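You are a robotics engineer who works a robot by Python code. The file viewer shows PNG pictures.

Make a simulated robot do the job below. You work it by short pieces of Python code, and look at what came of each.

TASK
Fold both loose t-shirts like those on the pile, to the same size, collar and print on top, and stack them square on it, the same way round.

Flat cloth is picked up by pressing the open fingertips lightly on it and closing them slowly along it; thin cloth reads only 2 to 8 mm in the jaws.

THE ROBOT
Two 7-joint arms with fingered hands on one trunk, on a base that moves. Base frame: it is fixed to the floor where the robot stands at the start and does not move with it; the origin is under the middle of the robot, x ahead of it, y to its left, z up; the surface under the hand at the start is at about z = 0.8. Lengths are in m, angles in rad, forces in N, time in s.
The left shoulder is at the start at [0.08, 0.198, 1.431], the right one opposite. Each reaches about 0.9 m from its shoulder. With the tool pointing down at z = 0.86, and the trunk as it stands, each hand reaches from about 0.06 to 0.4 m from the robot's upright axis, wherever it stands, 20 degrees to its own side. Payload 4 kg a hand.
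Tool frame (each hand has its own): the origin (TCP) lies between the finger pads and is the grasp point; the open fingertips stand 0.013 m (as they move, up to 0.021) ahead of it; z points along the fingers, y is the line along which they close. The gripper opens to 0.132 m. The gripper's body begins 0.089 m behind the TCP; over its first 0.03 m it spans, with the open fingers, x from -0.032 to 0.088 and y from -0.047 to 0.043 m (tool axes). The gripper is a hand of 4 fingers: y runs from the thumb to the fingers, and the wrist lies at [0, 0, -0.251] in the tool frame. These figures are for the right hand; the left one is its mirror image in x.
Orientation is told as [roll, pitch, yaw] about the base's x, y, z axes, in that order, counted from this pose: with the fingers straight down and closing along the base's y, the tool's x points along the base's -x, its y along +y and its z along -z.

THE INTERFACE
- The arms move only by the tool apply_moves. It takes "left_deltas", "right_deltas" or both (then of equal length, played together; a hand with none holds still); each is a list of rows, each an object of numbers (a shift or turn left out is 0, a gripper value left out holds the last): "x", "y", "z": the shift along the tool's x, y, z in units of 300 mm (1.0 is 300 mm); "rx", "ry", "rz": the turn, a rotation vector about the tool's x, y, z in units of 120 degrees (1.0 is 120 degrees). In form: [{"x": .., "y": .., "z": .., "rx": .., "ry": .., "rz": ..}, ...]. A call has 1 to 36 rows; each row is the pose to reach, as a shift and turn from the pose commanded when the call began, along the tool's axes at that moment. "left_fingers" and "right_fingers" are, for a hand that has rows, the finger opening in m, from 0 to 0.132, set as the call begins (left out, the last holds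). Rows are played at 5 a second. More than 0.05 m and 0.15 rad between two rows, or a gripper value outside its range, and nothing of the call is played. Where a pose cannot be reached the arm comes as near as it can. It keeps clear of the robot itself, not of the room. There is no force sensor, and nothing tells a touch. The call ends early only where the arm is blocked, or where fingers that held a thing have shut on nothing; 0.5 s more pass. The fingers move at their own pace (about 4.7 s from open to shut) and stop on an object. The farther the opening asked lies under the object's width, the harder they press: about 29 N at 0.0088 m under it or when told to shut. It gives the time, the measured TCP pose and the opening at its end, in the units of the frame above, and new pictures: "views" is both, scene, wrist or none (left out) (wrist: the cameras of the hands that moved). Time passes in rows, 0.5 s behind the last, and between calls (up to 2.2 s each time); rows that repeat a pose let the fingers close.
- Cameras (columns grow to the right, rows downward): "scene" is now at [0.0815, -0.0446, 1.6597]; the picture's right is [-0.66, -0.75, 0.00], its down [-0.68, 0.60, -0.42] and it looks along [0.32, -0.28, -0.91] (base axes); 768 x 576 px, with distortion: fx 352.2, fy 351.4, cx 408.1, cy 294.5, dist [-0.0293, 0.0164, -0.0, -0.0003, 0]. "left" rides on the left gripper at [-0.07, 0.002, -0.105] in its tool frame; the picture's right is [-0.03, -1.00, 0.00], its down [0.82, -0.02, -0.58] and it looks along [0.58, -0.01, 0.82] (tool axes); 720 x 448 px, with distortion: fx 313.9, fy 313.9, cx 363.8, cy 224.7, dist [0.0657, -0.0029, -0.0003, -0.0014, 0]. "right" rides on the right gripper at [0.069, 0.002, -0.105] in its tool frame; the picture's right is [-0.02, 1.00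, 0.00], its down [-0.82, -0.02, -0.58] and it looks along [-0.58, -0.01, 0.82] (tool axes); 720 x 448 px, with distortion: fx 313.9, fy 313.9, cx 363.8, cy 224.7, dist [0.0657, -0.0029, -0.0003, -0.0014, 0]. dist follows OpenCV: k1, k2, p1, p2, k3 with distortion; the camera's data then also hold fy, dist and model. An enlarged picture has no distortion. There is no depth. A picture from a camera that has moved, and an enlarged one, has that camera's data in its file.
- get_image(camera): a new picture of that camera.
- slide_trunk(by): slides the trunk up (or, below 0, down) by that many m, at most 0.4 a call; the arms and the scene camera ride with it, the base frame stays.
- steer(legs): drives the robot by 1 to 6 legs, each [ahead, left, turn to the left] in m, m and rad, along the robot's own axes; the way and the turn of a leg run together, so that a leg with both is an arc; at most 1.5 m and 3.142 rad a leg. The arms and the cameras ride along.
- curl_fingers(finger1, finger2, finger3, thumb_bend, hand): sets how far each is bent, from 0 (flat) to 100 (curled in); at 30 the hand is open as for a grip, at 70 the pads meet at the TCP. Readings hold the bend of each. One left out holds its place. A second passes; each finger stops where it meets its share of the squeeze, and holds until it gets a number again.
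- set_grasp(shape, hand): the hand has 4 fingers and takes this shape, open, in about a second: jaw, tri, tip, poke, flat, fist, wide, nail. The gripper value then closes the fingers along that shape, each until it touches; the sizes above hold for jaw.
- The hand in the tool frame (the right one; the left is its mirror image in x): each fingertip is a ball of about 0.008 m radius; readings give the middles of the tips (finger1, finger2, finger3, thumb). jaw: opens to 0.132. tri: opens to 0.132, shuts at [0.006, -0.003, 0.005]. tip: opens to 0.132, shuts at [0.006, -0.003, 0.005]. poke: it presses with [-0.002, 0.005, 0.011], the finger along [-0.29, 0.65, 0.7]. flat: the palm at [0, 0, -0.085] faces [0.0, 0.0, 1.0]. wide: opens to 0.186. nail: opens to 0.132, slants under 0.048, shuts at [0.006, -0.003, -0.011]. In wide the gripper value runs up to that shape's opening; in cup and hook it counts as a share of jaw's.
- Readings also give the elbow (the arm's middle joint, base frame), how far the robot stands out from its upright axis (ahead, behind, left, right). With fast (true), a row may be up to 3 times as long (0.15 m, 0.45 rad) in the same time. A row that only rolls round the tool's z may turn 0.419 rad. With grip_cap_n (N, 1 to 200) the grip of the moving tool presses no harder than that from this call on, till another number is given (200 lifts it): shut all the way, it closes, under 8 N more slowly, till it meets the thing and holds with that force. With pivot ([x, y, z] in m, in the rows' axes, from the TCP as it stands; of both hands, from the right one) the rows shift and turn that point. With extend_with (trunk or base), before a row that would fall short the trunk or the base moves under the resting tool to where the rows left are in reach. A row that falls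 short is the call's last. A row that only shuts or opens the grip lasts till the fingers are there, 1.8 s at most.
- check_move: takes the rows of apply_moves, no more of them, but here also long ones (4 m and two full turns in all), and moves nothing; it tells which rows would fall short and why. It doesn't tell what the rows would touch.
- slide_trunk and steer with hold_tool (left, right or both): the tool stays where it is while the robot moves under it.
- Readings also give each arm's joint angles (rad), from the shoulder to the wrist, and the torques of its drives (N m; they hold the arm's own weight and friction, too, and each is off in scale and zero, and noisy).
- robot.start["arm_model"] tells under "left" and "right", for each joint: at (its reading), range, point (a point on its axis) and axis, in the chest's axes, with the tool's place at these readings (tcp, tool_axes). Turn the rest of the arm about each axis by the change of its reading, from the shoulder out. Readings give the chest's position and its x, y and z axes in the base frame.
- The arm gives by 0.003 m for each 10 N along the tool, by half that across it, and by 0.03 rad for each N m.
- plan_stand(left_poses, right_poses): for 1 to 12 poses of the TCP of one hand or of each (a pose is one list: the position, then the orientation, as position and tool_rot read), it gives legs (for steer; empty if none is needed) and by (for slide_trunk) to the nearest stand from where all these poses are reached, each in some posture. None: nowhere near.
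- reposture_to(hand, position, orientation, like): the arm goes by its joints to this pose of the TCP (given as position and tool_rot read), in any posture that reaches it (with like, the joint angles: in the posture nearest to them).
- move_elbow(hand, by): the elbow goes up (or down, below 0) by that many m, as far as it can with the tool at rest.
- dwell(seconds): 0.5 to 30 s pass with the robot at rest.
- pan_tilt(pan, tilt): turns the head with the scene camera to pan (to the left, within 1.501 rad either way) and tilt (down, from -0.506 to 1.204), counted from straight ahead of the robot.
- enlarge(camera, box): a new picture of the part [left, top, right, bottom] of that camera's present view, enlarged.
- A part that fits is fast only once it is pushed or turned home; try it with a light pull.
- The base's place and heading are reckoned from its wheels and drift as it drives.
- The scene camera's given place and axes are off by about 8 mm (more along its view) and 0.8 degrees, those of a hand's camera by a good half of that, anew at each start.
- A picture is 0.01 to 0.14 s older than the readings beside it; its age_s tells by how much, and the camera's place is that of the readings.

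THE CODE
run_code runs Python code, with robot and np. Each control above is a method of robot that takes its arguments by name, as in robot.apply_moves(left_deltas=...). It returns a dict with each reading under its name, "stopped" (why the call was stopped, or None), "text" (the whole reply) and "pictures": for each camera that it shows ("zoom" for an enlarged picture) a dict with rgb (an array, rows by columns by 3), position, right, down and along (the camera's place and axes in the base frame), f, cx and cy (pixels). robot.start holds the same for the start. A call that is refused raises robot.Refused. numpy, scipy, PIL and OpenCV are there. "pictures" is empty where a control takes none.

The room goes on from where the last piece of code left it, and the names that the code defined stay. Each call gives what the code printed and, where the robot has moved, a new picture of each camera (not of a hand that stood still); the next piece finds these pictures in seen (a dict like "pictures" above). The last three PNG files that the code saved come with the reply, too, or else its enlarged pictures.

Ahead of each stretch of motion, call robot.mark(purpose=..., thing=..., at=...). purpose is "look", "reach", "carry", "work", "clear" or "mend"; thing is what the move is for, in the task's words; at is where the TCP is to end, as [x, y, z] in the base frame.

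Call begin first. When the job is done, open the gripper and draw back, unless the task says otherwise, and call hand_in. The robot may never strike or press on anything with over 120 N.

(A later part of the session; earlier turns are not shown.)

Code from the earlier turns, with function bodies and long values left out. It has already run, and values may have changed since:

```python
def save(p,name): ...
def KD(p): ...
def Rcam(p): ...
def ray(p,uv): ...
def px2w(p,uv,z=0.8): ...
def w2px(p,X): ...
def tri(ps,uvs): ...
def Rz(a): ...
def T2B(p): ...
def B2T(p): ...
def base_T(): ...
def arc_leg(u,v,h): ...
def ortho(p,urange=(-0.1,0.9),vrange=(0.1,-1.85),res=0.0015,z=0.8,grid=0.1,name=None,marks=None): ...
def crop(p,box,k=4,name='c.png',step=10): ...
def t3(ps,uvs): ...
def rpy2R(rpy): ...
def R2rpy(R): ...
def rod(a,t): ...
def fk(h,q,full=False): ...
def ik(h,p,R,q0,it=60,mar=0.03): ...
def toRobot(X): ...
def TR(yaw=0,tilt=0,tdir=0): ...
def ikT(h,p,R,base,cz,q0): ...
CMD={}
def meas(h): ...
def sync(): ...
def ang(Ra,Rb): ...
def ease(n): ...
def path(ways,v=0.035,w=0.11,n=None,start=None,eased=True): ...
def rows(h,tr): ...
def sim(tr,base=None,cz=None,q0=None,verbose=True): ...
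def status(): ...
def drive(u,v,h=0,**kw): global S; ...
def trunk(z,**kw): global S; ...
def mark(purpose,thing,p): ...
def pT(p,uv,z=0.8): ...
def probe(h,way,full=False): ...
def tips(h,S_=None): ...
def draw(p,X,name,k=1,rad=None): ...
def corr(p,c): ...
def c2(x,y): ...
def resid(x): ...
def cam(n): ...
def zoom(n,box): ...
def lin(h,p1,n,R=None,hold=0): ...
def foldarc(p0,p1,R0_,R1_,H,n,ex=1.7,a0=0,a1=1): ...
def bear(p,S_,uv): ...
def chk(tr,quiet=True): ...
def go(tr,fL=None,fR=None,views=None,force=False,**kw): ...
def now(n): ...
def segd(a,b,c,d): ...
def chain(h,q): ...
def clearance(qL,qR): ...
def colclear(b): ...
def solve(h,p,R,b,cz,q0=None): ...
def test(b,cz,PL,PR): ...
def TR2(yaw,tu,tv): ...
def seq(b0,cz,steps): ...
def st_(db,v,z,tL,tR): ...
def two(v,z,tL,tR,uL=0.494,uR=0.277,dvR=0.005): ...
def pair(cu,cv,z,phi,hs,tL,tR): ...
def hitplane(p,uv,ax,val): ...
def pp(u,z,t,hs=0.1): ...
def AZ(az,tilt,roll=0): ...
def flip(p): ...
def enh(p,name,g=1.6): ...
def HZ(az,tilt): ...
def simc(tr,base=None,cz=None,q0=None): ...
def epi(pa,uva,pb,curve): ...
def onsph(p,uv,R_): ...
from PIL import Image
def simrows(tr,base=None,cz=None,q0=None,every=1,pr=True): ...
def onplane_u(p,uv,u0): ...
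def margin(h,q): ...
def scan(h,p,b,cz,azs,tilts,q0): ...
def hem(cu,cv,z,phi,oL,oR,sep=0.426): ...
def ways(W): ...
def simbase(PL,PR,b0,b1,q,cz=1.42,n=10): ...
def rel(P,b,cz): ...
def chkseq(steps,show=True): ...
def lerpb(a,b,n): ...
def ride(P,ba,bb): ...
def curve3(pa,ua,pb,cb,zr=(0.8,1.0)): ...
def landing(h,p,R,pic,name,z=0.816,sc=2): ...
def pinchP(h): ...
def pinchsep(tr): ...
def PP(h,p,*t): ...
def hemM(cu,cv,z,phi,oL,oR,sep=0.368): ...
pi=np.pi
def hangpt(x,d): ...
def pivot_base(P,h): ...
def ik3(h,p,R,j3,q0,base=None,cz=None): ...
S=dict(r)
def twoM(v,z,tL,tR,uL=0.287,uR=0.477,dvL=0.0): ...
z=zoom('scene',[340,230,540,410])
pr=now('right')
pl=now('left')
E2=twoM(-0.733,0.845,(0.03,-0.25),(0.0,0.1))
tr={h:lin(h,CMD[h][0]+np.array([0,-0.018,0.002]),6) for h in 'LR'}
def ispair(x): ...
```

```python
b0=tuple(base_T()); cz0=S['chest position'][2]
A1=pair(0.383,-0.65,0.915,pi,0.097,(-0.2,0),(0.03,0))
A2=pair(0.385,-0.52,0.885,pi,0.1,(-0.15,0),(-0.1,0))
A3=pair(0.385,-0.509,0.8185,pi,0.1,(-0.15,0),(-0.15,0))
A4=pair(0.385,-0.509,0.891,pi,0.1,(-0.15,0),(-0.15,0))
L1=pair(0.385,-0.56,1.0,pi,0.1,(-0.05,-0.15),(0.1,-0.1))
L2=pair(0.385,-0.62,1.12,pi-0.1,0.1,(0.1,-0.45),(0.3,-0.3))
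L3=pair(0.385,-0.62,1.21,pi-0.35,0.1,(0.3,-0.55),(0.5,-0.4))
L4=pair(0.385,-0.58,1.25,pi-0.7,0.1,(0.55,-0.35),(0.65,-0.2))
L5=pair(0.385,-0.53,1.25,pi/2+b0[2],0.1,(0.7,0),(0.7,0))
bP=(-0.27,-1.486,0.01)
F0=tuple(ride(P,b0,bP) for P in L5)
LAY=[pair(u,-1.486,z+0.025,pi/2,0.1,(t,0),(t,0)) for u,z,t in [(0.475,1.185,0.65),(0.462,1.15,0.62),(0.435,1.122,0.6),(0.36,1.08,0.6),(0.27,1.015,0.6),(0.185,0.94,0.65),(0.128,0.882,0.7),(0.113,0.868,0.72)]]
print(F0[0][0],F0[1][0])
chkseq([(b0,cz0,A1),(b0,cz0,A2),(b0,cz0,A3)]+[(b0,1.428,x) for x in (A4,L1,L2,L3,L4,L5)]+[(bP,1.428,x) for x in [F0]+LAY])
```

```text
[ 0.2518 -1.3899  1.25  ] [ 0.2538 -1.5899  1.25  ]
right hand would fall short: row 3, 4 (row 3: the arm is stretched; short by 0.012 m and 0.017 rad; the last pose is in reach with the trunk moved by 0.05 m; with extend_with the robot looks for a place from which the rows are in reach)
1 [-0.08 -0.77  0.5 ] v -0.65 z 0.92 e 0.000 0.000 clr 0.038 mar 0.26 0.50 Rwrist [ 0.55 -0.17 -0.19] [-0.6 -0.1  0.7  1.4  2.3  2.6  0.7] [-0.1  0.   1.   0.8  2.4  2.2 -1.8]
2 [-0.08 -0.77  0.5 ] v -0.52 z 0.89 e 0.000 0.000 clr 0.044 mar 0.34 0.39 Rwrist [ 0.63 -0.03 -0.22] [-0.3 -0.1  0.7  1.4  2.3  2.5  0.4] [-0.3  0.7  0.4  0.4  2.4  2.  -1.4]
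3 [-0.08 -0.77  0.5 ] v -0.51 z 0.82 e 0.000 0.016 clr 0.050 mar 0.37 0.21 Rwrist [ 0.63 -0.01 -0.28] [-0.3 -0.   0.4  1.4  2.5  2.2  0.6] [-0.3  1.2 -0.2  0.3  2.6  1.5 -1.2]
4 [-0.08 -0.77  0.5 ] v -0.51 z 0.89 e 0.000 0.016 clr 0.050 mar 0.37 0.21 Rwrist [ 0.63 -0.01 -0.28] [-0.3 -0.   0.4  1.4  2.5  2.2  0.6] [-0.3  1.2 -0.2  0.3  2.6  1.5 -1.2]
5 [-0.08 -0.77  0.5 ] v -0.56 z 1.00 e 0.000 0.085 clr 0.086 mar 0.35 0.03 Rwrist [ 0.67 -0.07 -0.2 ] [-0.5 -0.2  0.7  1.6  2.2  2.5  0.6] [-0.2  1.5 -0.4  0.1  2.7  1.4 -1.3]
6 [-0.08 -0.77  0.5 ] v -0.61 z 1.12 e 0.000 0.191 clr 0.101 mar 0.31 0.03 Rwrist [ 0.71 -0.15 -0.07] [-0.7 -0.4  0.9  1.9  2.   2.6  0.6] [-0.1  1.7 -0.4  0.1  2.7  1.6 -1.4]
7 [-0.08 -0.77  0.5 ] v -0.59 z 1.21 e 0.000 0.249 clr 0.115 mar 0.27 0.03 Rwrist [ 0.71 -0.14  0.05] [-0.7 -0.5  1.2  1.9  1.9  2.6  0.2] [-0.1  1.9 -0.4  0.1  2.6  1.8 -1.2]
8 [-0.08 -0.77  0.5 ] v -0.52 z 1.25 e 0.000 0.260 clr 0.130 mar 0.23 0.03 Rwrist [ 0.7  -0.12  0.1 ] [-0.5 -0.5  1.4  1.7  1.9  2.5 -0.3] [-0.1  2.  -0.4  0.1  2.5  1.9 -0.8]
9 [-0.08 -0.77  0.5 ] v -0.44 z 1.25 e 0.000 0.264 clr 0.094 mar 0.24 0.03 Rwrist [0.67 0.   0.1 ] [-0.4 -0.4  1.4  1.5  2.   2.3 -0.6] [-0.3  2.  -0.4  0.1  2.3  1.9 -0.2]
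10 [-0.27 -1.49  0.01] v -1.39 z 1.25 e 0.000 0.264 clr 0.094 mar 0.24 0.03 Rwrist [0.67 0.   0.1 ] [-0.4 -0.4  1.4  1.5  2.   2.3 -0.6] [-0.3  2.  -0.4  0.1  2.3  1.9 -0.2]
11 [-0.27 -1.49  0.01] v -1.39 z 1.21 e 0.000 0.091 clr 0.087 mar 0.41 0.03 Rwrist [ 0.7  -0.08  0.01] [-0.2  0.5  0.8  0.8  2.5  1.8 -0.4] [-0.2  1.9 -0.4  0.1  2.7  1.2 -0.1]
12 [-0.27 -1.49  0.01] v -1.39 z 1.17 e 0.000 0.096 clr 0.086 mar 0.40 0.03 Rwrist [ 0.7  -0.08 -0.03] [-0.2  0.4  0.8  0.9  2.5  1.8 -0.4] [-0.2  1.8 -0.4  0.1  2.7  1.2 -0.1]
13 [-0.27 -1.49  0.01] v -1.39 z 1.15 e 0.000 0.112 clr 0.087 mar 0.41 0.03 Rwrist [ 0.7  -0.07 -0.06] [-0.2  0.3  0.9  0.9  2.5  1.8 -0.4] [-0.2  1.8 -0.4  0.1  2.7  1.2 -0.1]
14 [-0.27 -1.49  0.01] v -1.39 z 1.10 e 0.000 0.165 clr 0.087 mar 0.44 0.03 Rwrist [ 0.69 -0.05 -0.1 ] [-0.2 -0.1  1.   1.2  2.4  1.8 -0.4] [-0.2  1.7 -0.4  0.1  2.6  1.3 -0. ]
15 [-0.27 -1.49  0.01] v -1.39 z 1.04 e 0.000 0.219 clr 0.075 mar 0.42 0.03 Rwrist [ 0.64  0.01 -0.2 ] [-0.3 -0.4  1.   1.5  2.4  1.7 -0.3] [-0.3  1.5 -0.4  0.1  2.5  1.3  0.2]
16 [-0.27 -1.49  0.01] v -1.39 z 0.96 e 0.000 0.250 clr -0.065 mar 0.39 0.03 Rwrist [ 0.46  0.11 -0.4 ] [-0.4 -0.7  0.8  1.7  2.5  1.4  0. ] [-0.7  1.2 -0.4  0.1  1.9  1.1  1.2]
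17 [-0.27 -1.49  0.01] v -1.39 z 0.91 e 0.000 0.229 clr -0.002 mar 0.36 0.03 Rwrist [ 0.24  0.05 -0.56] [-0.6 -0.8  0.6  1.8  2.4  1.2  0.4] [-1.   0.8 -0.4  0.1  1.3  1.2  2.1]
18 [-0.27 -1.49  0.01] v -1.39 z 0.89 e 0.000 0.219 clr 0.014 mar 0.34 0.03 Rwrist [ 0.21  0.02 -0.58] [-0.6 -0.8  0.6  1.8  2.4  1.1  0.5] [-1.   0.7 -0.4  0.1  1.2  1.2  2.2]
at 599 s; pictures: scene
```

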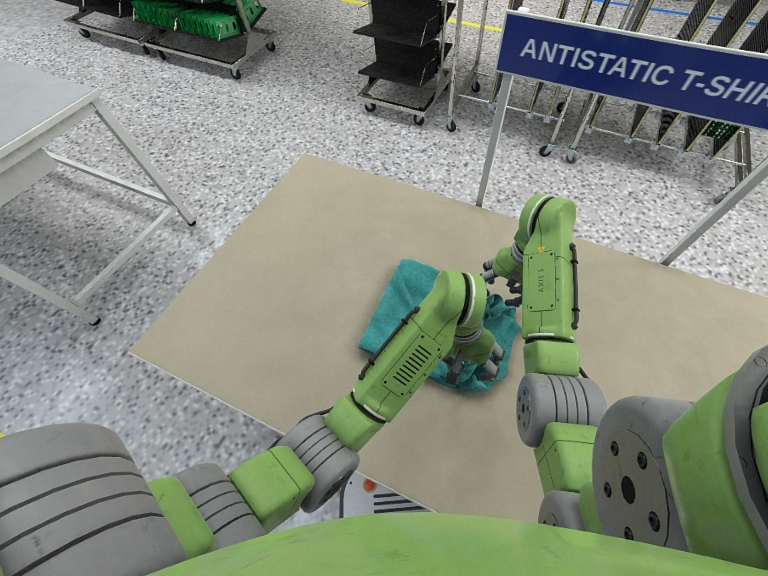

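```python
b1=(-0.075,-0.655,0.497)
R0=tuple(ride(CMD[h],b0,b1) for h in 'LR')
L1=pair(0.385,-0.55,1.0,pi,0.1,(-0.05,-0.15),(0.1,-0.1))
L2=pair(0.385,-0.57,1.12,pi-0.12,0.1,(0.1,-0.45),(0.3,-0.3))
L3=pair(0.385,-0.54,1.21,pi-0.4,0.1,(0.35,-0.55),(0.5,-0.4))
L4=pair(0.385,-0.48,1.25,pi-0.75,0.1,(0.58,-0.35),(0.65,-0.2))
L5=pair(0.385,-0.405,1.25,pi/2+b1[2],0.1,(0.7,0),(0.7,0))
F0=tuple(ride(P,b1,bP) for P in L5); print(F0[0][0],F0[1][0])
chkseq([(b1,cz0,R0),(b1,cz0,A2),(b1,cz0,A3)]+[(b1,1.428,x) for x in (A4,L1,L2,L3,L4,L5)]+[(bP,1.428,x) for x in [F0]+LAY])
```

```text
[ 0.2525 -1.3803  1.25  ] [ 0.2545 -1.5803  1.25  ]
every row is in reach
1 [-0.08 -0.66  0.5 ] v -0.64 z 0.90 e 0.000 0.000 clr 0.026 mar 0.35 0.41 Rwrist [ 0.48 -0.27 -0.21] [-0.8 -0.   0.5  1.5  2.5  2.3  1.1] [ 0.2 -0.3  1.1  1.   2.4  2.2 -2. ]
2 [-0.08 -0.66  0.5 ] v -0.52 z 0.89 e 0.000 0.000 clr 0.019 mar 0.38 0.56 Rwrist [ 0.57 -0.13 -0.22] [-0.6 -0.1  0.6  1.5  2.3  2.5  0.8] [-0.1  0.2  0.9  0.7  2.3  2.2 -1.7]
3 [-0.08 -0.66  0.5 ] v -0.51 z 0.82 e 0.000 0.000 clr 0.018 mar 0.34 0.47 Rwrist [ 0.58 -0.11 -0.29] [-0.6 -0.   0.4  1.4  2.5  2.2  0.9] [-0.2  0.3  0.6  0.6  2.4  2.  -1.5]
4 [-0.08 -0.66  0.5 ] v -0.51 z 0.89 e 0.000 0.000 clr 0.018 mar 0.34 0.47 Rwrist [ 0.58 -0.11 -0.29] [-0.6 -0.   0.4  1.4  2.5  2.2  0.9] [-0.2  0.3  0.6  0.6  2.4  2.  -1.5]
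5 [-0.08 -0.66  0.5 ] v -0.55 z 1.00 e 0.000 0.000 clr 0.025 mar 0.36 0.44 Rwrist [ 0.51 -0.18 -0.18] [-0.8 -0.2  0.6  1.6  2.2  2.5  0.9] [-0.  -0.2  1.1  1.   2.4  2.2 -1.8]
6 [-0.08 -0.66  0.5 ] v -0.56 z 1.12 e 0.000 0.000 clr 0.041 mar 0.27 0.34 Rwrist [ 0.42 -0.22 -0.08] [-0.9 -0.3  0.9  1.8  1.8  2.6  0.7] [ 0.1 -0.4  1.3  1.3  2.4  2.2 -1.8]
7 [-0.08 -0.66  0.5 ] v -0.50 z 1.21 e 0.000 0.000 clr 0.076 mar 0.30 0.26 Rwrist [ 0.37 -0.2  -0.02] [-0.8 -0.5  1.2  1.9  1.8  2.6  0.3] [ 0.  -0.5  1.4  1.6  2.3  2.3 -1.5]
8 [-0.08 -0.66  0.5 ] v -0.41 z 1.25 e 0.000 0.000 clr 0.097 mar 0.27 0.22 Rwrist [ 0.36 -0.16  0.02] [-0.5 -0.5  1.4  1.7  1.9  2.5 -0.3] [-0.1 -0.5  1.4  1.6  2.2  2.4 -1.1]
9 [-0.08 -0.66  0.5 ] v -0.32 z 1.25 e 0.000 0.000 clr 0.090 mar 0.25 0.30 Rwrist [ 0.36 -0.1   0.01] [-0.3 -0.4  1.4  1.5  2.1  2.3 -0.7] [-0.3 -0.4  1.4  1.6  2.   2.4 -0.7]
10 [-0.27 -1.49  0.01] v -1.38 z 1.25 e 0.000 0.000 clr 0.090 mar 0.25 0.30 Rwrist [ 0.36 -0.1   0.01] [-0.3 -0.4  1.4  1.5  2.1  2.3 -0.7] [-0.3 -0.4  1.4  1.6  2.   2.4 -0.7]
11 [-0.27 -1.49  0.01] v -1.39 z 1.21 e 0.000 0.000 clr 0.090 mar 0.41 0.43 Rwrist [ 0.59 -0.11 -0.02] [-0.2  0.5  0.8  0.8  2.4  1.8 -0.4] [-0.2  0.5  0.8  0.9  2.4  1.9 -0.4]
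12 [-0.27 -1.49  0.01] v -1.39 z 1.17 e 0.000 0.000 clr 0.090 mar 0.40 0.41 Rwrist [ 0.58 -0.11 -0.05] [-0.2  0.4  0.8  0.9  2.5  1.8 -0.4] [-0.2  0.4  0.8  1.   2.4  1.9 -0.4]
13 [-0.27 -1.49  0.01] v -1.39 z 1.15 e 0.000 0.000 clr 0.090 mar 0.41 0.42 Rwrist [ 0.56 -0.11 -0.07] [-0.2  0.3  0.9  1.   2.5  1.8 -0.4] [-0.2  0.3  0.8  1.   2.4  1.9 -0.4]
14 [-0.27 -1.49  0.01] v -1.39 z 1.10 e 0.000 0.000 clr 0.090 mar 0.44 0.45 Rwrist [ 0.49 -0.1  -0.12] [-0.2 -0.1  1.   1.2  2.4  1.9 -0.4] [-0.2 -0.   0.9  1.3  2.4  1.9 -0.4]
15 [-0.27 -1.49  0.01] v -1.39 z 1.04 e 0.000 0.000 clr 0.090 mar 0.42 0.43 Rwrist [ 0.4  -0.1  -0.18] [-0.3 -0.4  0.9  1.5  2.4  1.7 -0.3] [-0.3 -0.4  0.9  1.6  2.4  1.8 -0.3]
16 [-0.27 -1.49  0.01] v -1.39 z 0.96 e 0.000 0.000 clr 0.090 mar 0.39 0.39 Rwrist [ 0.3  -0.1  -0.26] [-0.4 -0.7  0.8  1.7  2.5  1.4  0. ] [-0.4 -0.6  0.7  1.8  2.5  1.4  0. ]
17 [-0.27 -1.49  0.01] v -1.39 z 0.91 e 0.000 0.000 clr 0.090 mar 0.37 0.40 Rwrist [ 0.24 -0.1  -0.33] [-0.6 -0.8  0.6  1.8  2.4  1.2  0.4] [-0.5 -0.8  0.5  1.8  2.4  1.2  0.4]
18 [-0.27 -1.49  0.01] v -1.39 z 0.89 e 0.000 0.000 clr 0.090 mar 0.35 0.38 Rwrist [ 0.22 -0.1  -0.35] [-0.6 -0.8  0.5  1.8  2.4  1.1  0.5] [-0.6 -0.8  0.4  1.8  2.4  1.1  0.5]
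at 599 s; pictures: scene
```

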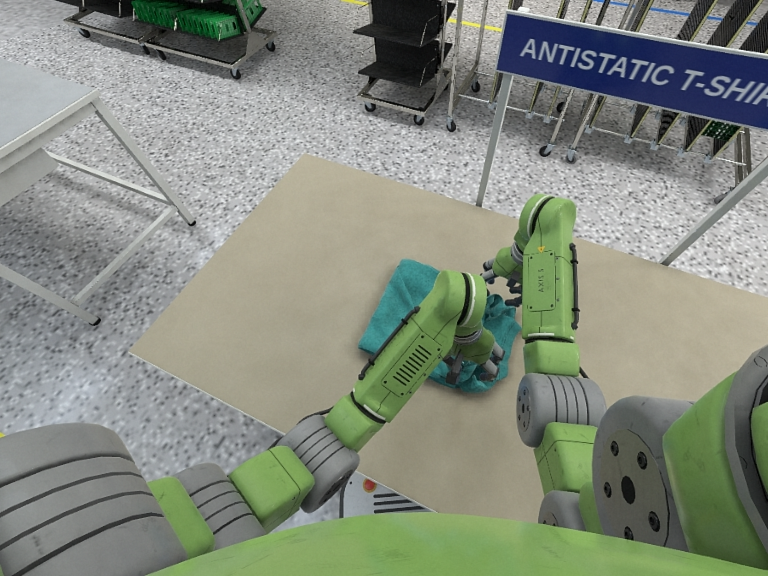

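```python
up=1.428-cz0
R1=tuple((P[0]+[0,0,up],P[1]) for P in R0)
b1=(-0.075,-0.65,0.497)
chkseq([(b1,1.428,x) for x in (R1,A2,A3,L1,L2,L3,L4,L5)])
```

```text
every row is in reach
1 [-0.08 -0.65  0.5 ] v -0.64 z 0.97 e 0.000 0.000 clr 0.024 mar 0.35 0.41 Rwrist [ 0.48 -0.28 -0.21] [-0.8  0.   0.5  1.5  2.5  2.3  1.1] [ 0.2 -0.3  1.1  1.   2.4  2.2 -2. ]
2 [-0.08 -0.65  0.5 ] v -0.52 z 0.89 e 0.000 0.000 clr 0.021 mar 0.32 0.42 Rwrist [ 0.57 -0.13 -0.29] [-0.6 -0.1  0.4  1.4  2.5  2.1  1. ] [-0.1  0.2  0.7  0.6  2.4  1.9 -1.6]
3 [-0.08 -0.65  0.5 ] v -0.51 z 0.82 e 0.000 0.000 clr 0.029 mar 0.17 0.33 Rwrist [ 0.58 -0.11 -0.36] [-0.6  0.   0.2  1.3  2.7  1.9  1.1] [-0.2  0.5  0.3  0.5  2.5  1.6 -1.4]
4 [-0.08 -0.65  0.5 ] v -0.55 z 1.00 e 0.000 0.000 clr 0.023 mar 0.37 0.44 Rwrist [ 0.51 -0.19 -0.18] [-0.8 -0.2  0.6  1.6  2.2  2.5  0.9] [-0.  -0.2  1.1  1.   2.4  2.2 -1.8]
5 [-0.08 -0.65  0.5 ] v -0.56 z 1.12 e 0.000 0.000 clr 0.040 mar 0.28 0.32 Rwrist [ 0.42 -0.22 -0.08] [-0.9 -0.3  0.9  1.8  1.8  2.6  0.7] [ 0.1 -0.5  1.3  1.3  2.4  2.2 -1.8]
6 [-0.08 -0.65  0.5 ] v -0.50 z 1.21 e 0.000 0.000 clr 0.075 mar 0.31 0.24 Rwrist [ 0.37 -0.2  -0.02] [-0.8 -0.5  1.2  1.8  1.8  2.6  0.3] [ 0.  -0.5  1.4  1.6  2.3  2.2 -1.5]
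7 [-0.08 -0.65  0.5 ] v -0.41 z 1.25 e 0.000 0.000 clr 0.097 mar 0.26 0.20 Rwrist [ 0.36 -0.17  0.02] [-0.6 -0.5  1.4  1.7  1.9  2.5 -0.3] [-0.1 -0.5  1.5  1.6  2.2  2.4 -1.1]
8 [-0.08 -0.65  0.5 ] v -0.32 z 1.25 e 0.000 0.000 clr 0.090 mar 0.23 0.29 Rwrist [ 0.36 -0.1   0.01] [-0.4 -0.4  1.4  1.5  2.   2.3 -0.7] [-0.3 -0.4  1.4  1.6  2.   2.4 -0.7]
at 599 s; pictures: scene
```

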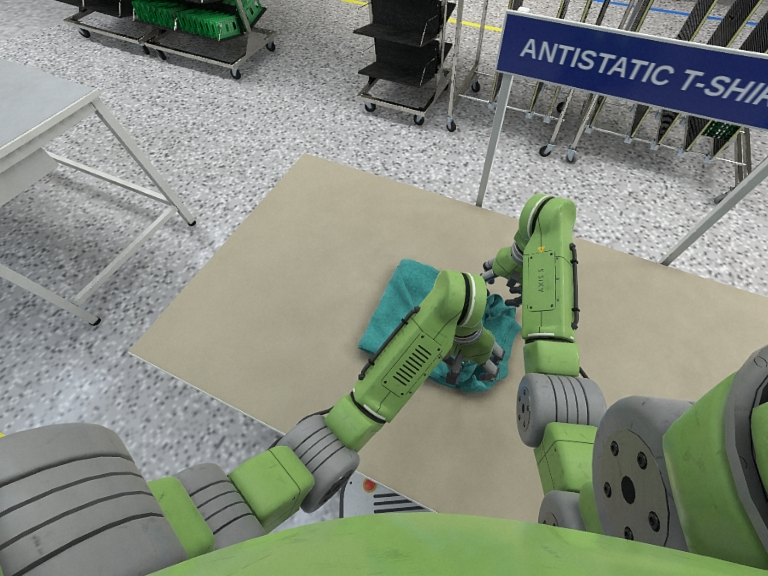

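```python
mark('clear','teal t-shirt hem',CMD['L'][0]+np.array([0,0,up]))
trunk(1.428)
A2=pair(0.385,-0.505,0.885,pi,0.1,(-0.15,0),(-0.12,0))
mark('reach','teal t-shirt fold',A2[0][0])
drive(*b1); status()
enh(now('left'),'a.png'); enh(now('right'),'b.png'); ortho(zoom('scene',[380,220,600,410]),(0.2,0.6),(-0.4,-0.9),0.0006,0.82,0.05,'c.png');
```

```text
t 602.1 base [-0.074 -0.657  0.497] chest 1.4271 stopped None
L [ 0.2912 -0.6361  0.9694] err [0. 0. 0.] 0.000 w 0.0384 tipz [0.0049, 0.0051, 0.0043, 0.0039] q [-0.841, -0.026, 0.515, 1.484, 2.499, 2.347, 1.121]
R [ 0.4813 -0.6351  0.9687] err [0. 0. 0.] 0.000 w 0.0376 tipz [0.0048, 0.0046, 0.0052, 0.0047] q [0.182, -0.286, 1.131, 0.97, 2.447, 2.225, -2.028]
at 602 s; pictures: scene, right, left, a.png, b.png, c.png
```

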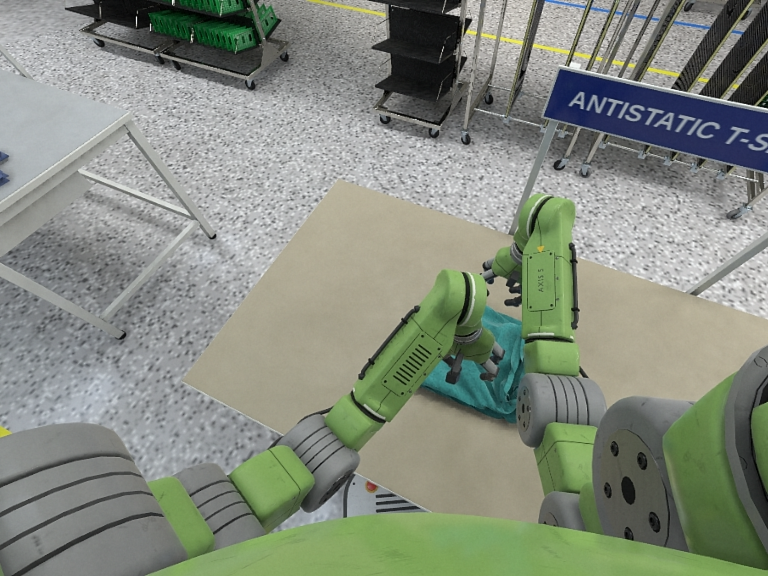

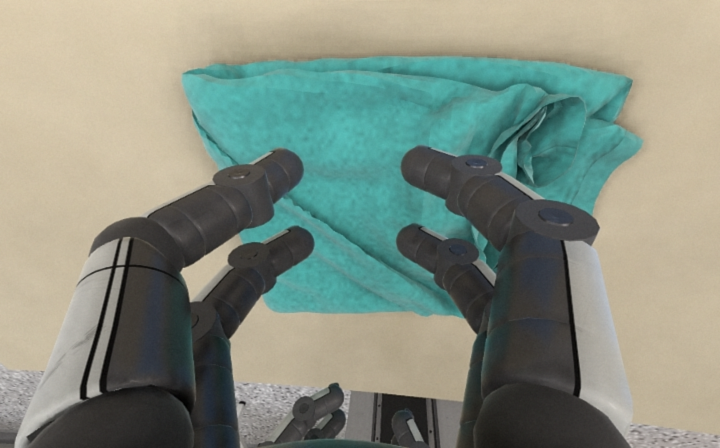

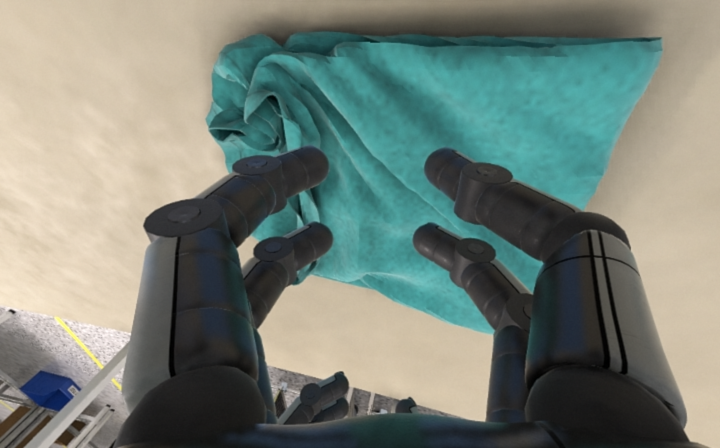

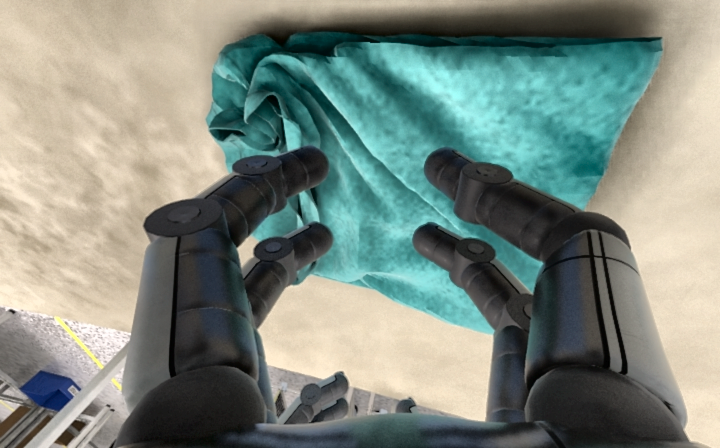

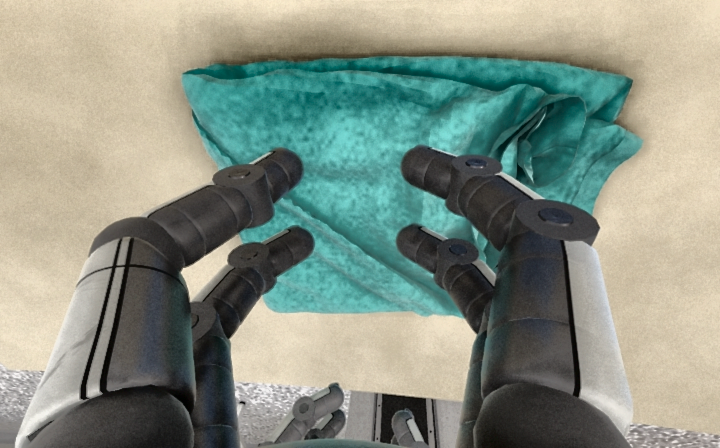

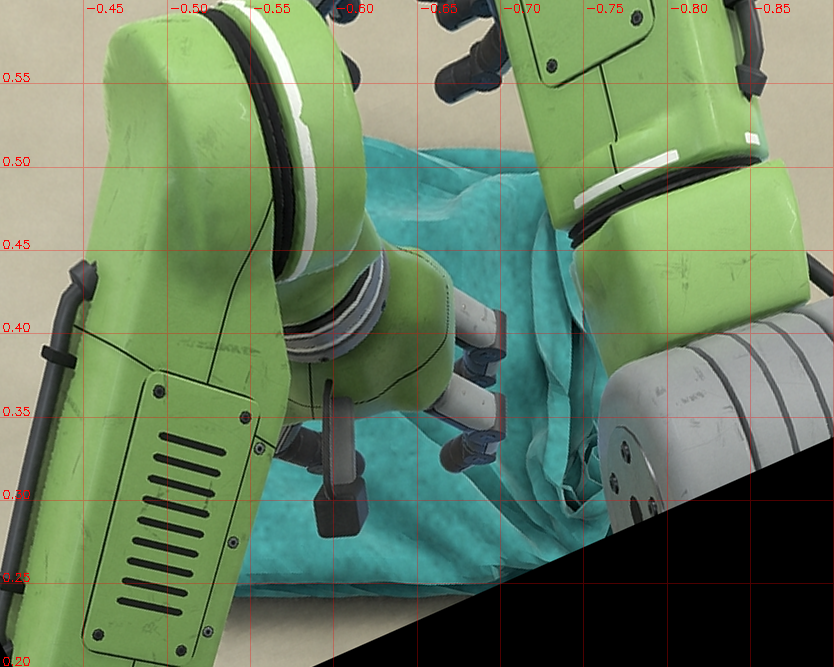

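```python
pl=now('left'); pr=now('right')
a=ortho(pl,(0.2,0.6),(-0.42,-0.9),0.0006,0.82,0.05,'a.png'); b=ortho(pr,(0.2,0.6),(-0.42,-0.9),0.0006,0.82,0.05,'b.png')
enh(zoom('left',[180,10,400,200]),'c.png')
for nm,uv,zz in [('R fold far corner',(182,73),0.825),('R collar tip far',(643,141),0.805),('R shoulder far',(633,80),0.81),('R fold near corner',(270,310),0.82)]:
    print(nm,np.ravel(pT(pr,uv,zz)).round(3))
for nm,uv,zz in [('L fold near corner',(662,40),0.82),('L near collar tip',(206,120),0.805),('L fold mid',(600,190),0.82)]:
    print(nm,np.ravel(pT(pl,uv,zz)).round(3))
print(t3([pl,pr],[(662,40),(270,310)]))
```

```text
R fold far corner [ 0.507 -0.488  0.825]
R collar tip far [ 0.451 -0.845  0.805]
R shoulder far [ 0.497 -0.815  0.81 ]
R fold near corner [ 0.23  -0.498  0.82 ]
L fold near corner [ 0.248 -0.504  0.82 ]
L near collar tip [ 0.329 -0.845  0.805]
L fold mid [ 0.344 -0.493  0.82 ]
(array([ 0.2463, -0.5075,  0.8325]), [[4.2, 0.6], [1.6, -0.3]])
at 602 s; pictures: a.png, b.png, c.png
```

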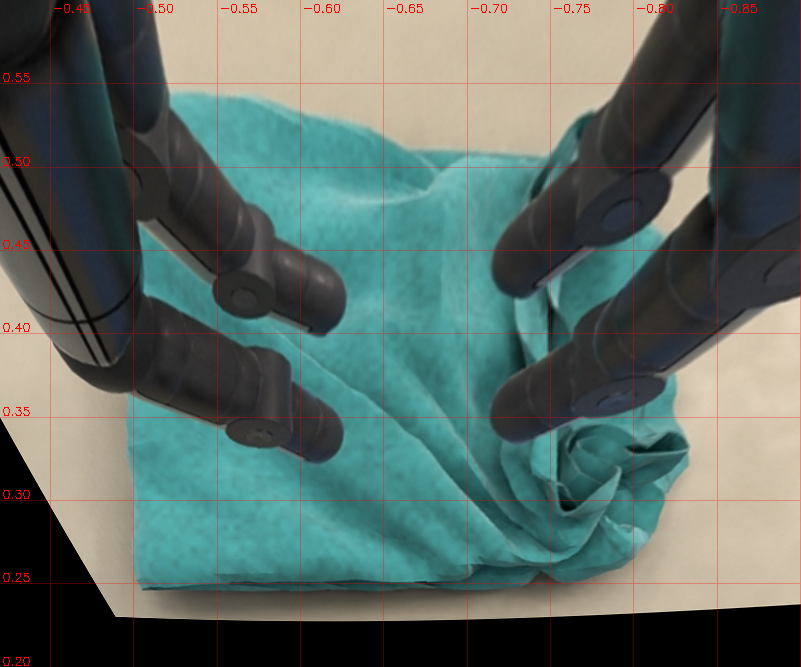

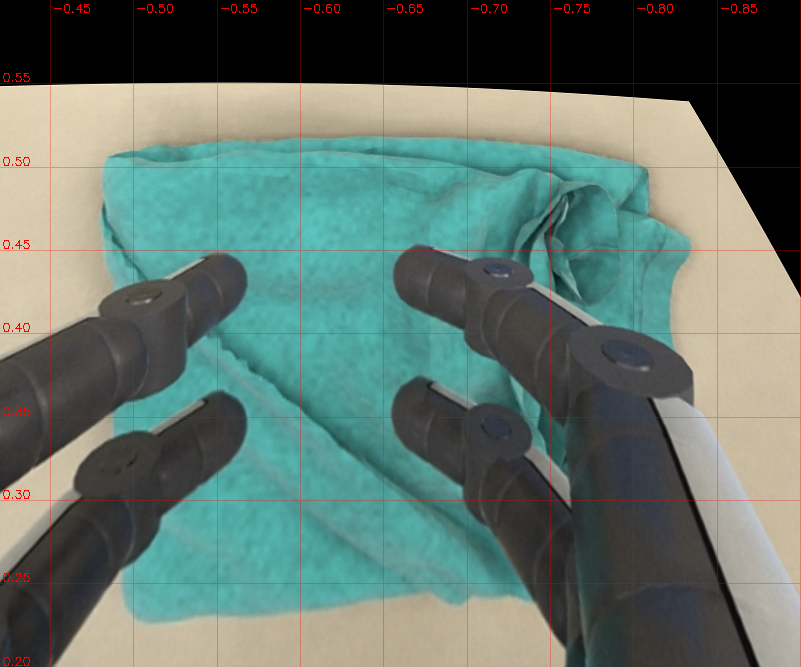

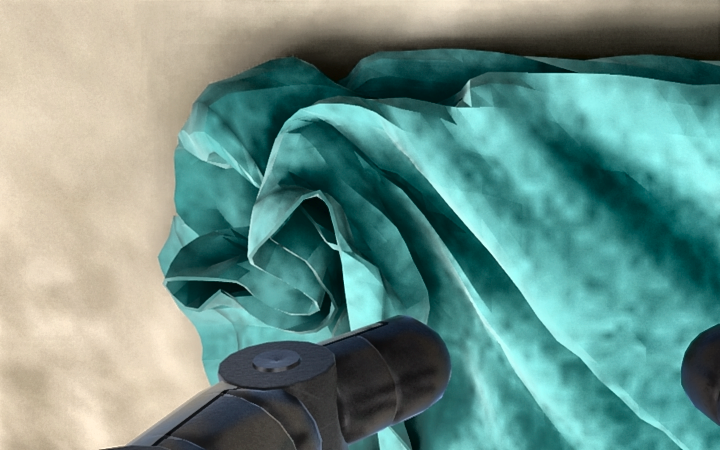

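```python
A2=pair(0.379,-0.505,0.872,pi,0.1,(-0.15,0),(-0.15,0))
A1=pair(0.381,-0.56,0.925,pi,0.099,(-0.19,0),(-0.05,0))
A3=pair(0.379,-0.509,0.8185,pi,0.1,(-0.15,0),(-0.15,0))
mark('reach','teal t-shirt fold',A3[0][0])
go(path(ways([A1,A2]),v=0.026),0.046,0.046); status()
pl=now('left'); pr=now('right')
print(landing('L',*A3[0],pl,'a.png',z=0.812,sc=1.6).round(3)); print(landing('R',*A3[1],pr,'b.png',z=0.812,sc=1.6).round(3))
```

```text
t 604.7 base [-0.074 -0.658  0.497] chest 1.4271 stopped None
L [ 0.2797 -0.5068  0.8728] err [ 0.7 -1.8  0.8] 0.005 w 0.0468 tipz [0.0052, 0.0048, 0.0053, 0.005] q [-0.572, -0.093, 0.394, 1.428, 2.559, 2.124, 0.941]
R [ 0.4791 -0.5069  0.8726] err [ 0.1 -1.9  0.6] 0.004 w 0.0456 tipz [0.0041, 0.0046, 0.0052, 0.0052] q [-0.195, 0.283, 0.597, 0.6, 2.414, 1.911, -1.489]
[[ 0.261 -0.541  0.818]
 [ 0.297 -0.54   0.818]
 [ 0.297 -0.479  0.809]
 [ 0.261 -0.48   0.809]]
[[ 0.497 -0.54   0.819]
 [ 0.461 -0.54   0.818]
 [ 0.461 -0.479  0.809]
 [ 0.497 -0.479  0.809]]
at 605 s; pictures: scene, right, left, a.png, b.png
```

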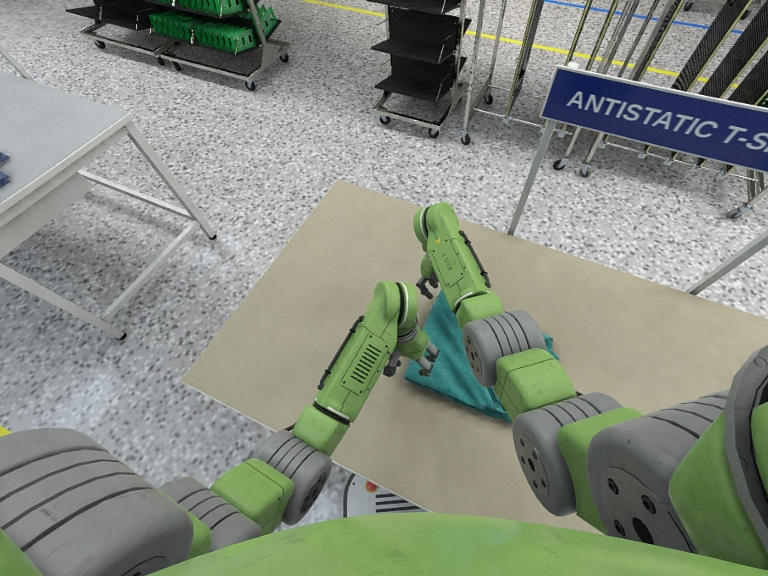

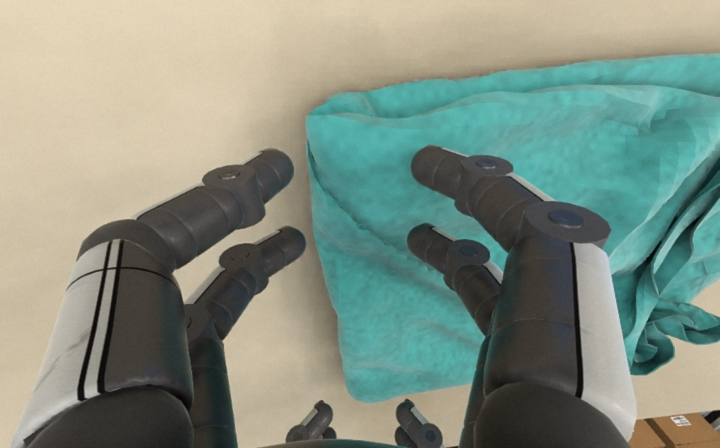

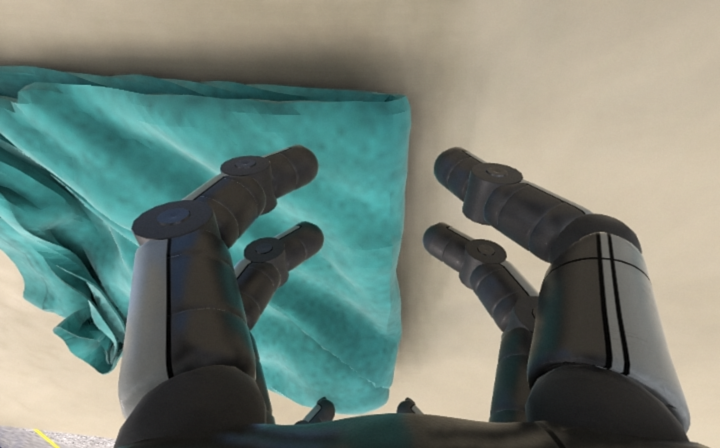

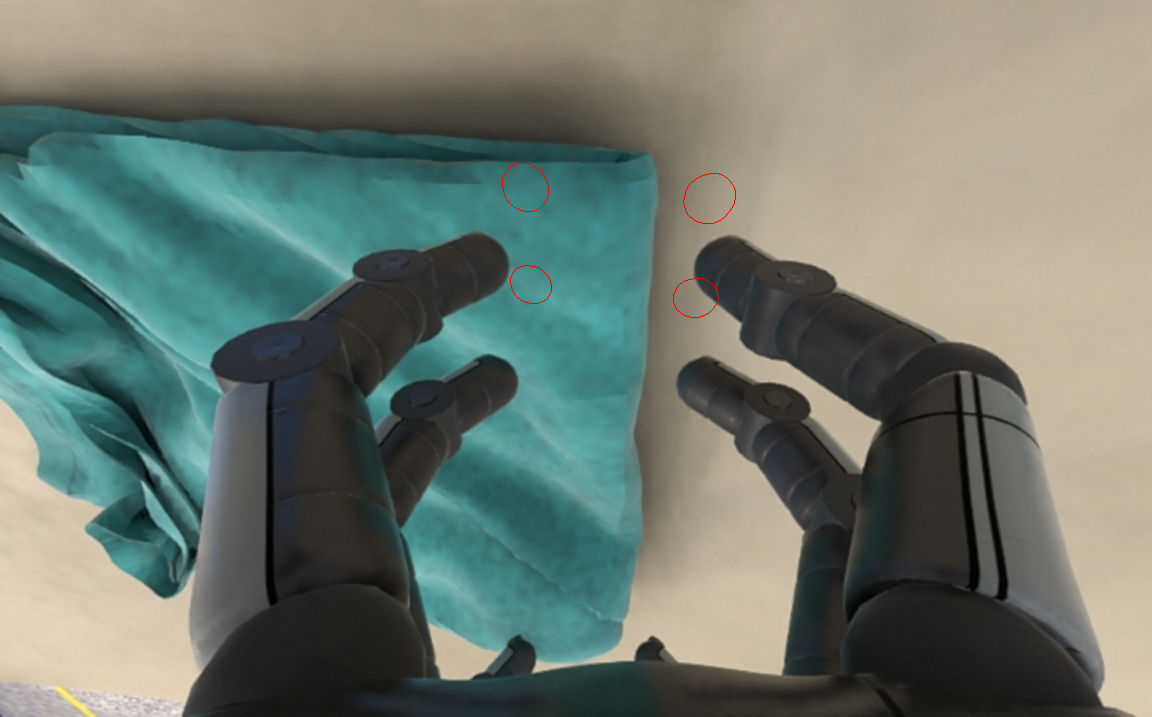

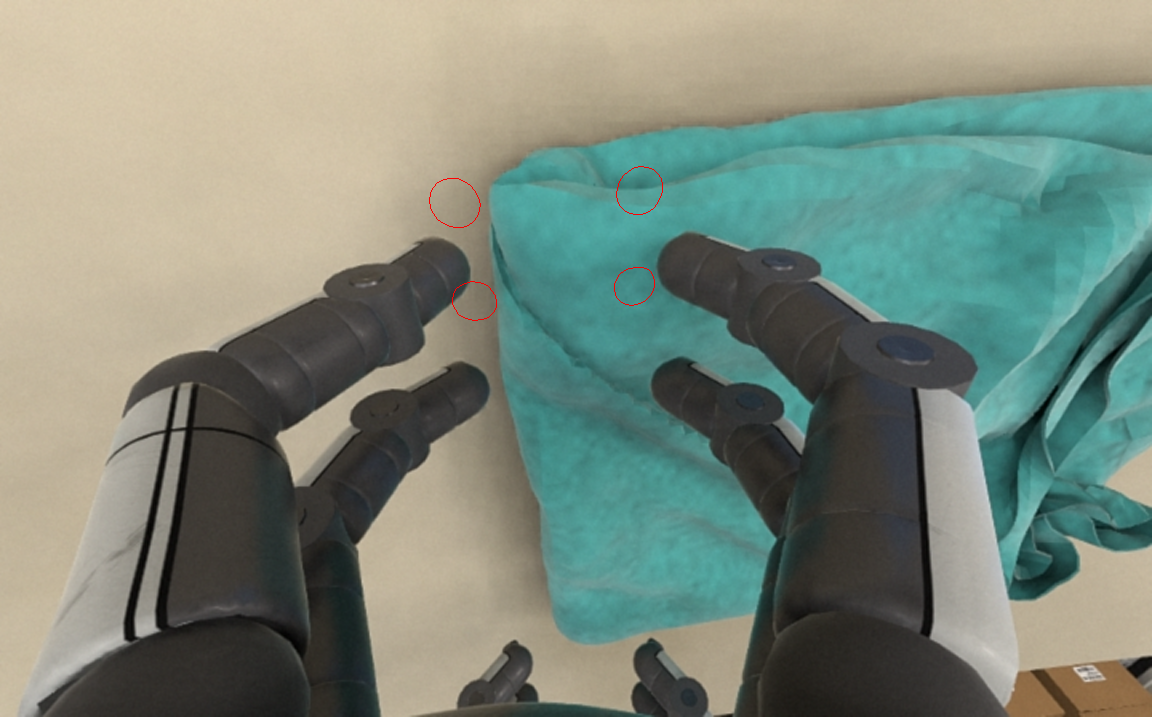

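```python
A3=pair(0.378,-0.509,0.8185,pi,0.096,(-0.15,0),(-0.15,0))
go(path(ways([A3]),v=0.014)); status()
enh(now('left'),'a.png'); enh(now('right'),'b.png')
```

```text
t 606.0 base [-0.074 -0.658  0.497] chest 1.4272 stopped None
L [ 0.2826 -0.5106  0.8196] err [ 0.6 -1.6  1.1] 0.004 w 0.0468 tipz [0.0052, 0.0048, 0.0053, 0.005] q [-0.579, -0.017, 0.272, 1.314, 2.686, 1.89, 1.051]
R [ 0.4739 -0.5103  0.8207] err [-0.1 -1.3  2.2] 0.004 w 0.0456 tipz [0.0041, 0.0046, 0.0052, 0.0052] q [-0.197, 0.38, 0.407, 0.543, 2.505, 1.709, -1.375]
at 607 s; pictures: scene, right, left, a.png, b.png
```

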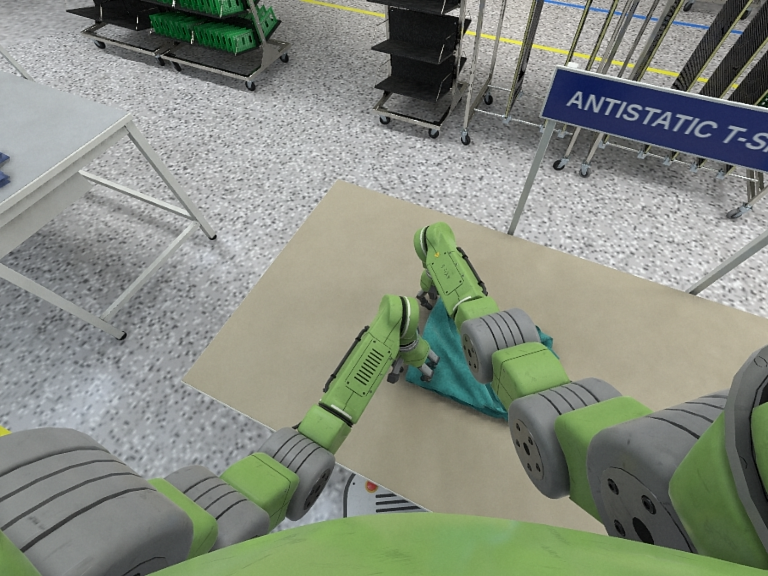

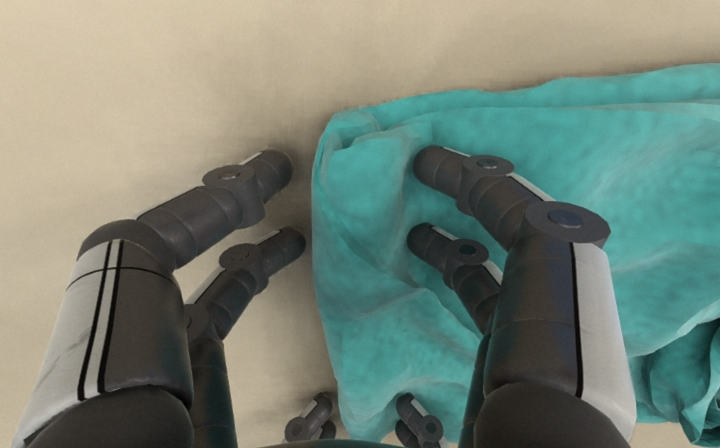

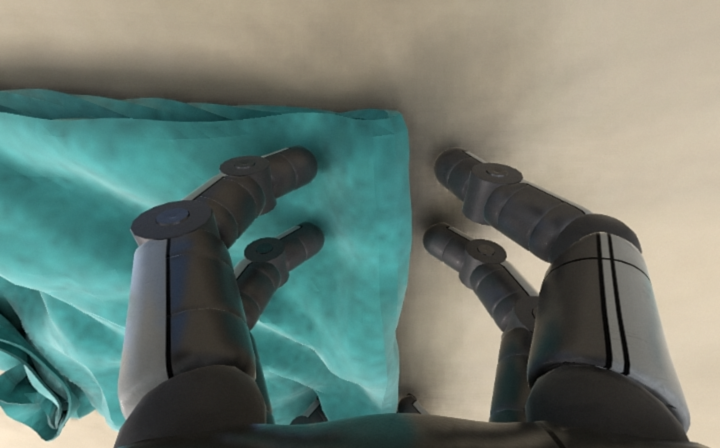

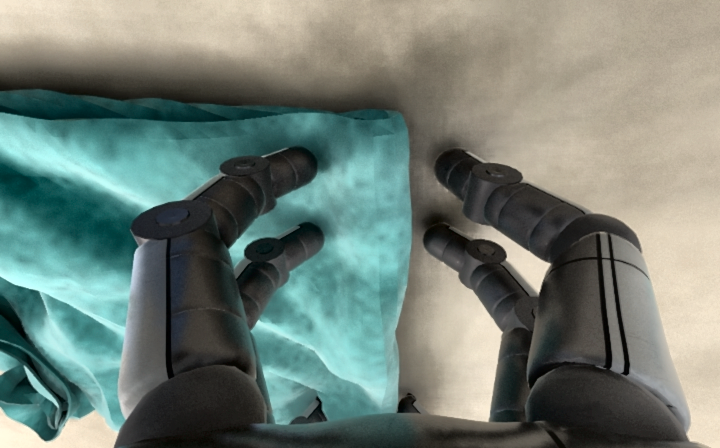

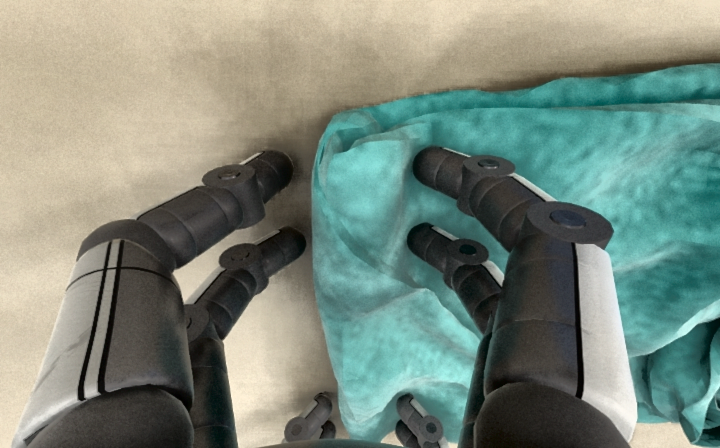

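```python
mark('reach','teal t-shirt fold',CMD['L'][0]+[0,-0.016,-0.003])
go({h:lin(h,CMD[h][0]+np.array([0,-0.016,-0.0035]),7,hold=1) for h in 'LR'},0.0,0.0); status()
enh(zoom('left',[240,90,500,310]),'a.png'); enh(zoom('right',[220,90,480,310]),'b.png')
```

```text
t 609.6 base [-0.074 -0.658  0.497] chest 1.4271 stopped None
L [ 0.2829 -0.5262  0.8196] err [ 0.9 -1.2  4.6] 0.005 w 0.0132 tipz [0.0021, 0.0027, 0.003, 0.0027] q [-0.618, -0.007, 0.265, 1.306, 2.697, 1.874, 1.094]
R [ 0.4747 -0.5246  0.8205] err [0.7 0.4 5.5] 0.005 w 0.0056 tipz [0.0058, 0.005, 0.0052, 0.0064] q [-0.171, 0.33, 0.442, 0.572, 2.496, 1.723, -1.407]
at 611 s; pictures: scene, right, left, a.png, b.png
```

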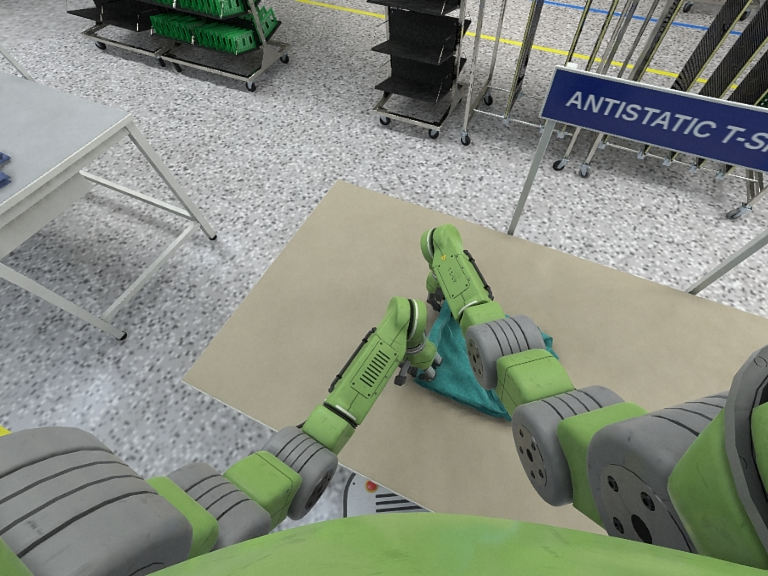

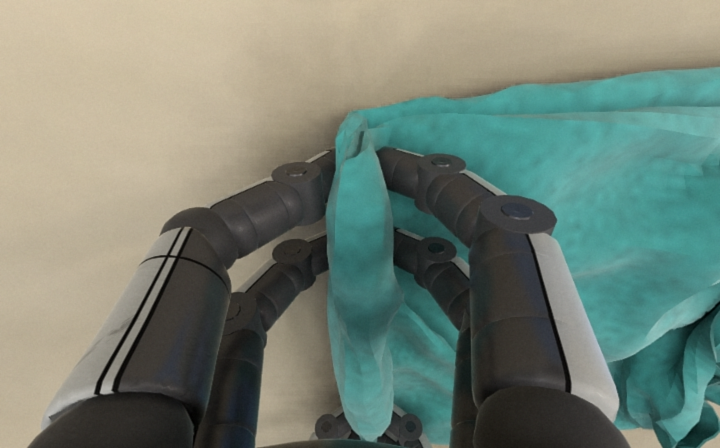

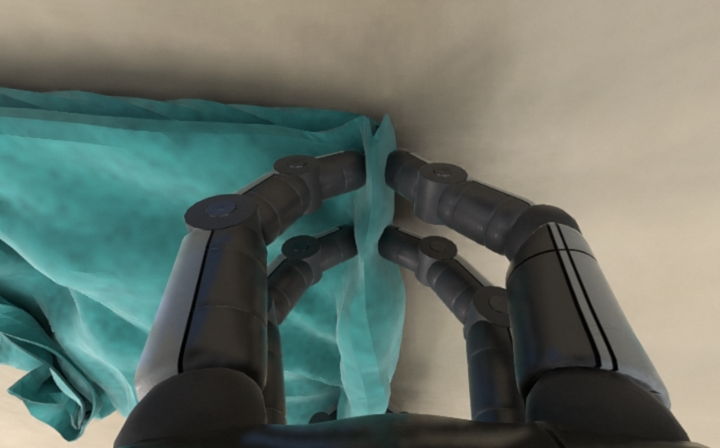

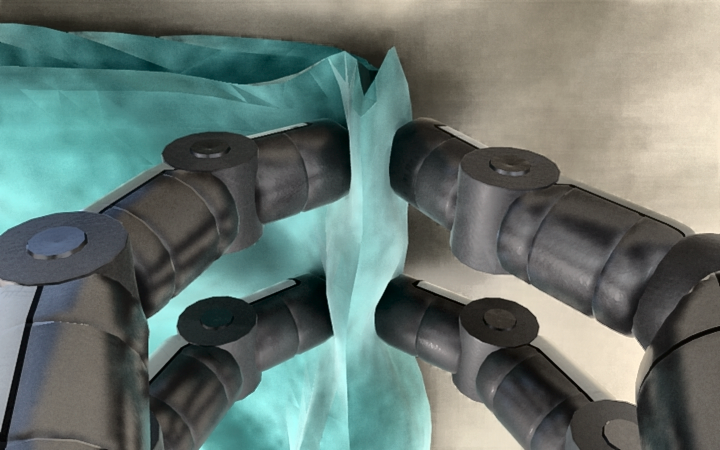

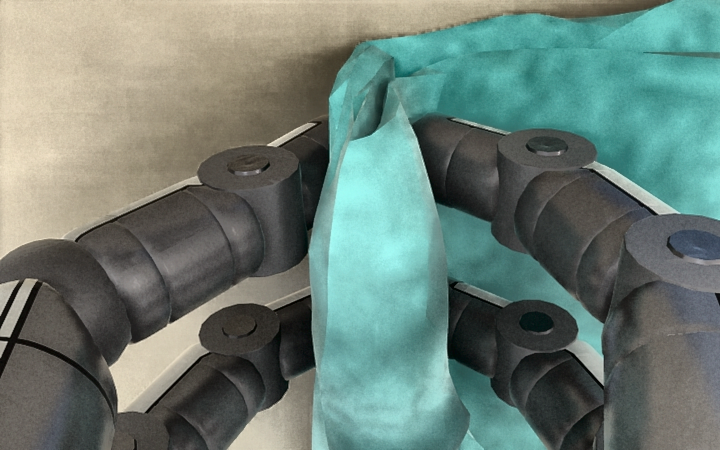

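```python
HS=0.096
L0=pair(0.378,-0.535,0.89,pi,HS,(-0.12,-0.04),(-0.06,-0.03))
L1=pair(0.38,-0.57,1.0,pi,HS,(-0.05,-0.15),(0.1,-0.1))
mark('carry','teal t-shirt',L1[0][0])
go(path(ways([L0,L1]),v=0.024)); status()
enh(now('left'),'a.png'); enh(now('right'),'b.png'); Image.fromarray(zoom('scene',[380,220,620,440])['rgb']).save('c.png')
```

```text
t 613.9 base [-0.074 -0.658  0.497] chest 1.4271 stopped None
L [ 0.2843 -0.5719  0.9996] err [ 0.3 -1.9 -0.4] 0.004 w 0.0126 tipz [0.0025, 0.0028, 0.0043, 0.0027] q [-0.829, -0.199, 0.684, 1.595, 2.162, 2.487, 0.925]
R [ 0.4757 -0.5728  1.0006] err [-0.3 -2.8  0.6] 0.002 w 0.005 tipz [0.0037, 0.0034, 0.0042, 0.0045] q [0.003, -0.262, 1.11, 1.068, 2.388, 2.229, -1.861]
at 615 s; pictures: scene, right, left, a.png, b.png, c.png
```

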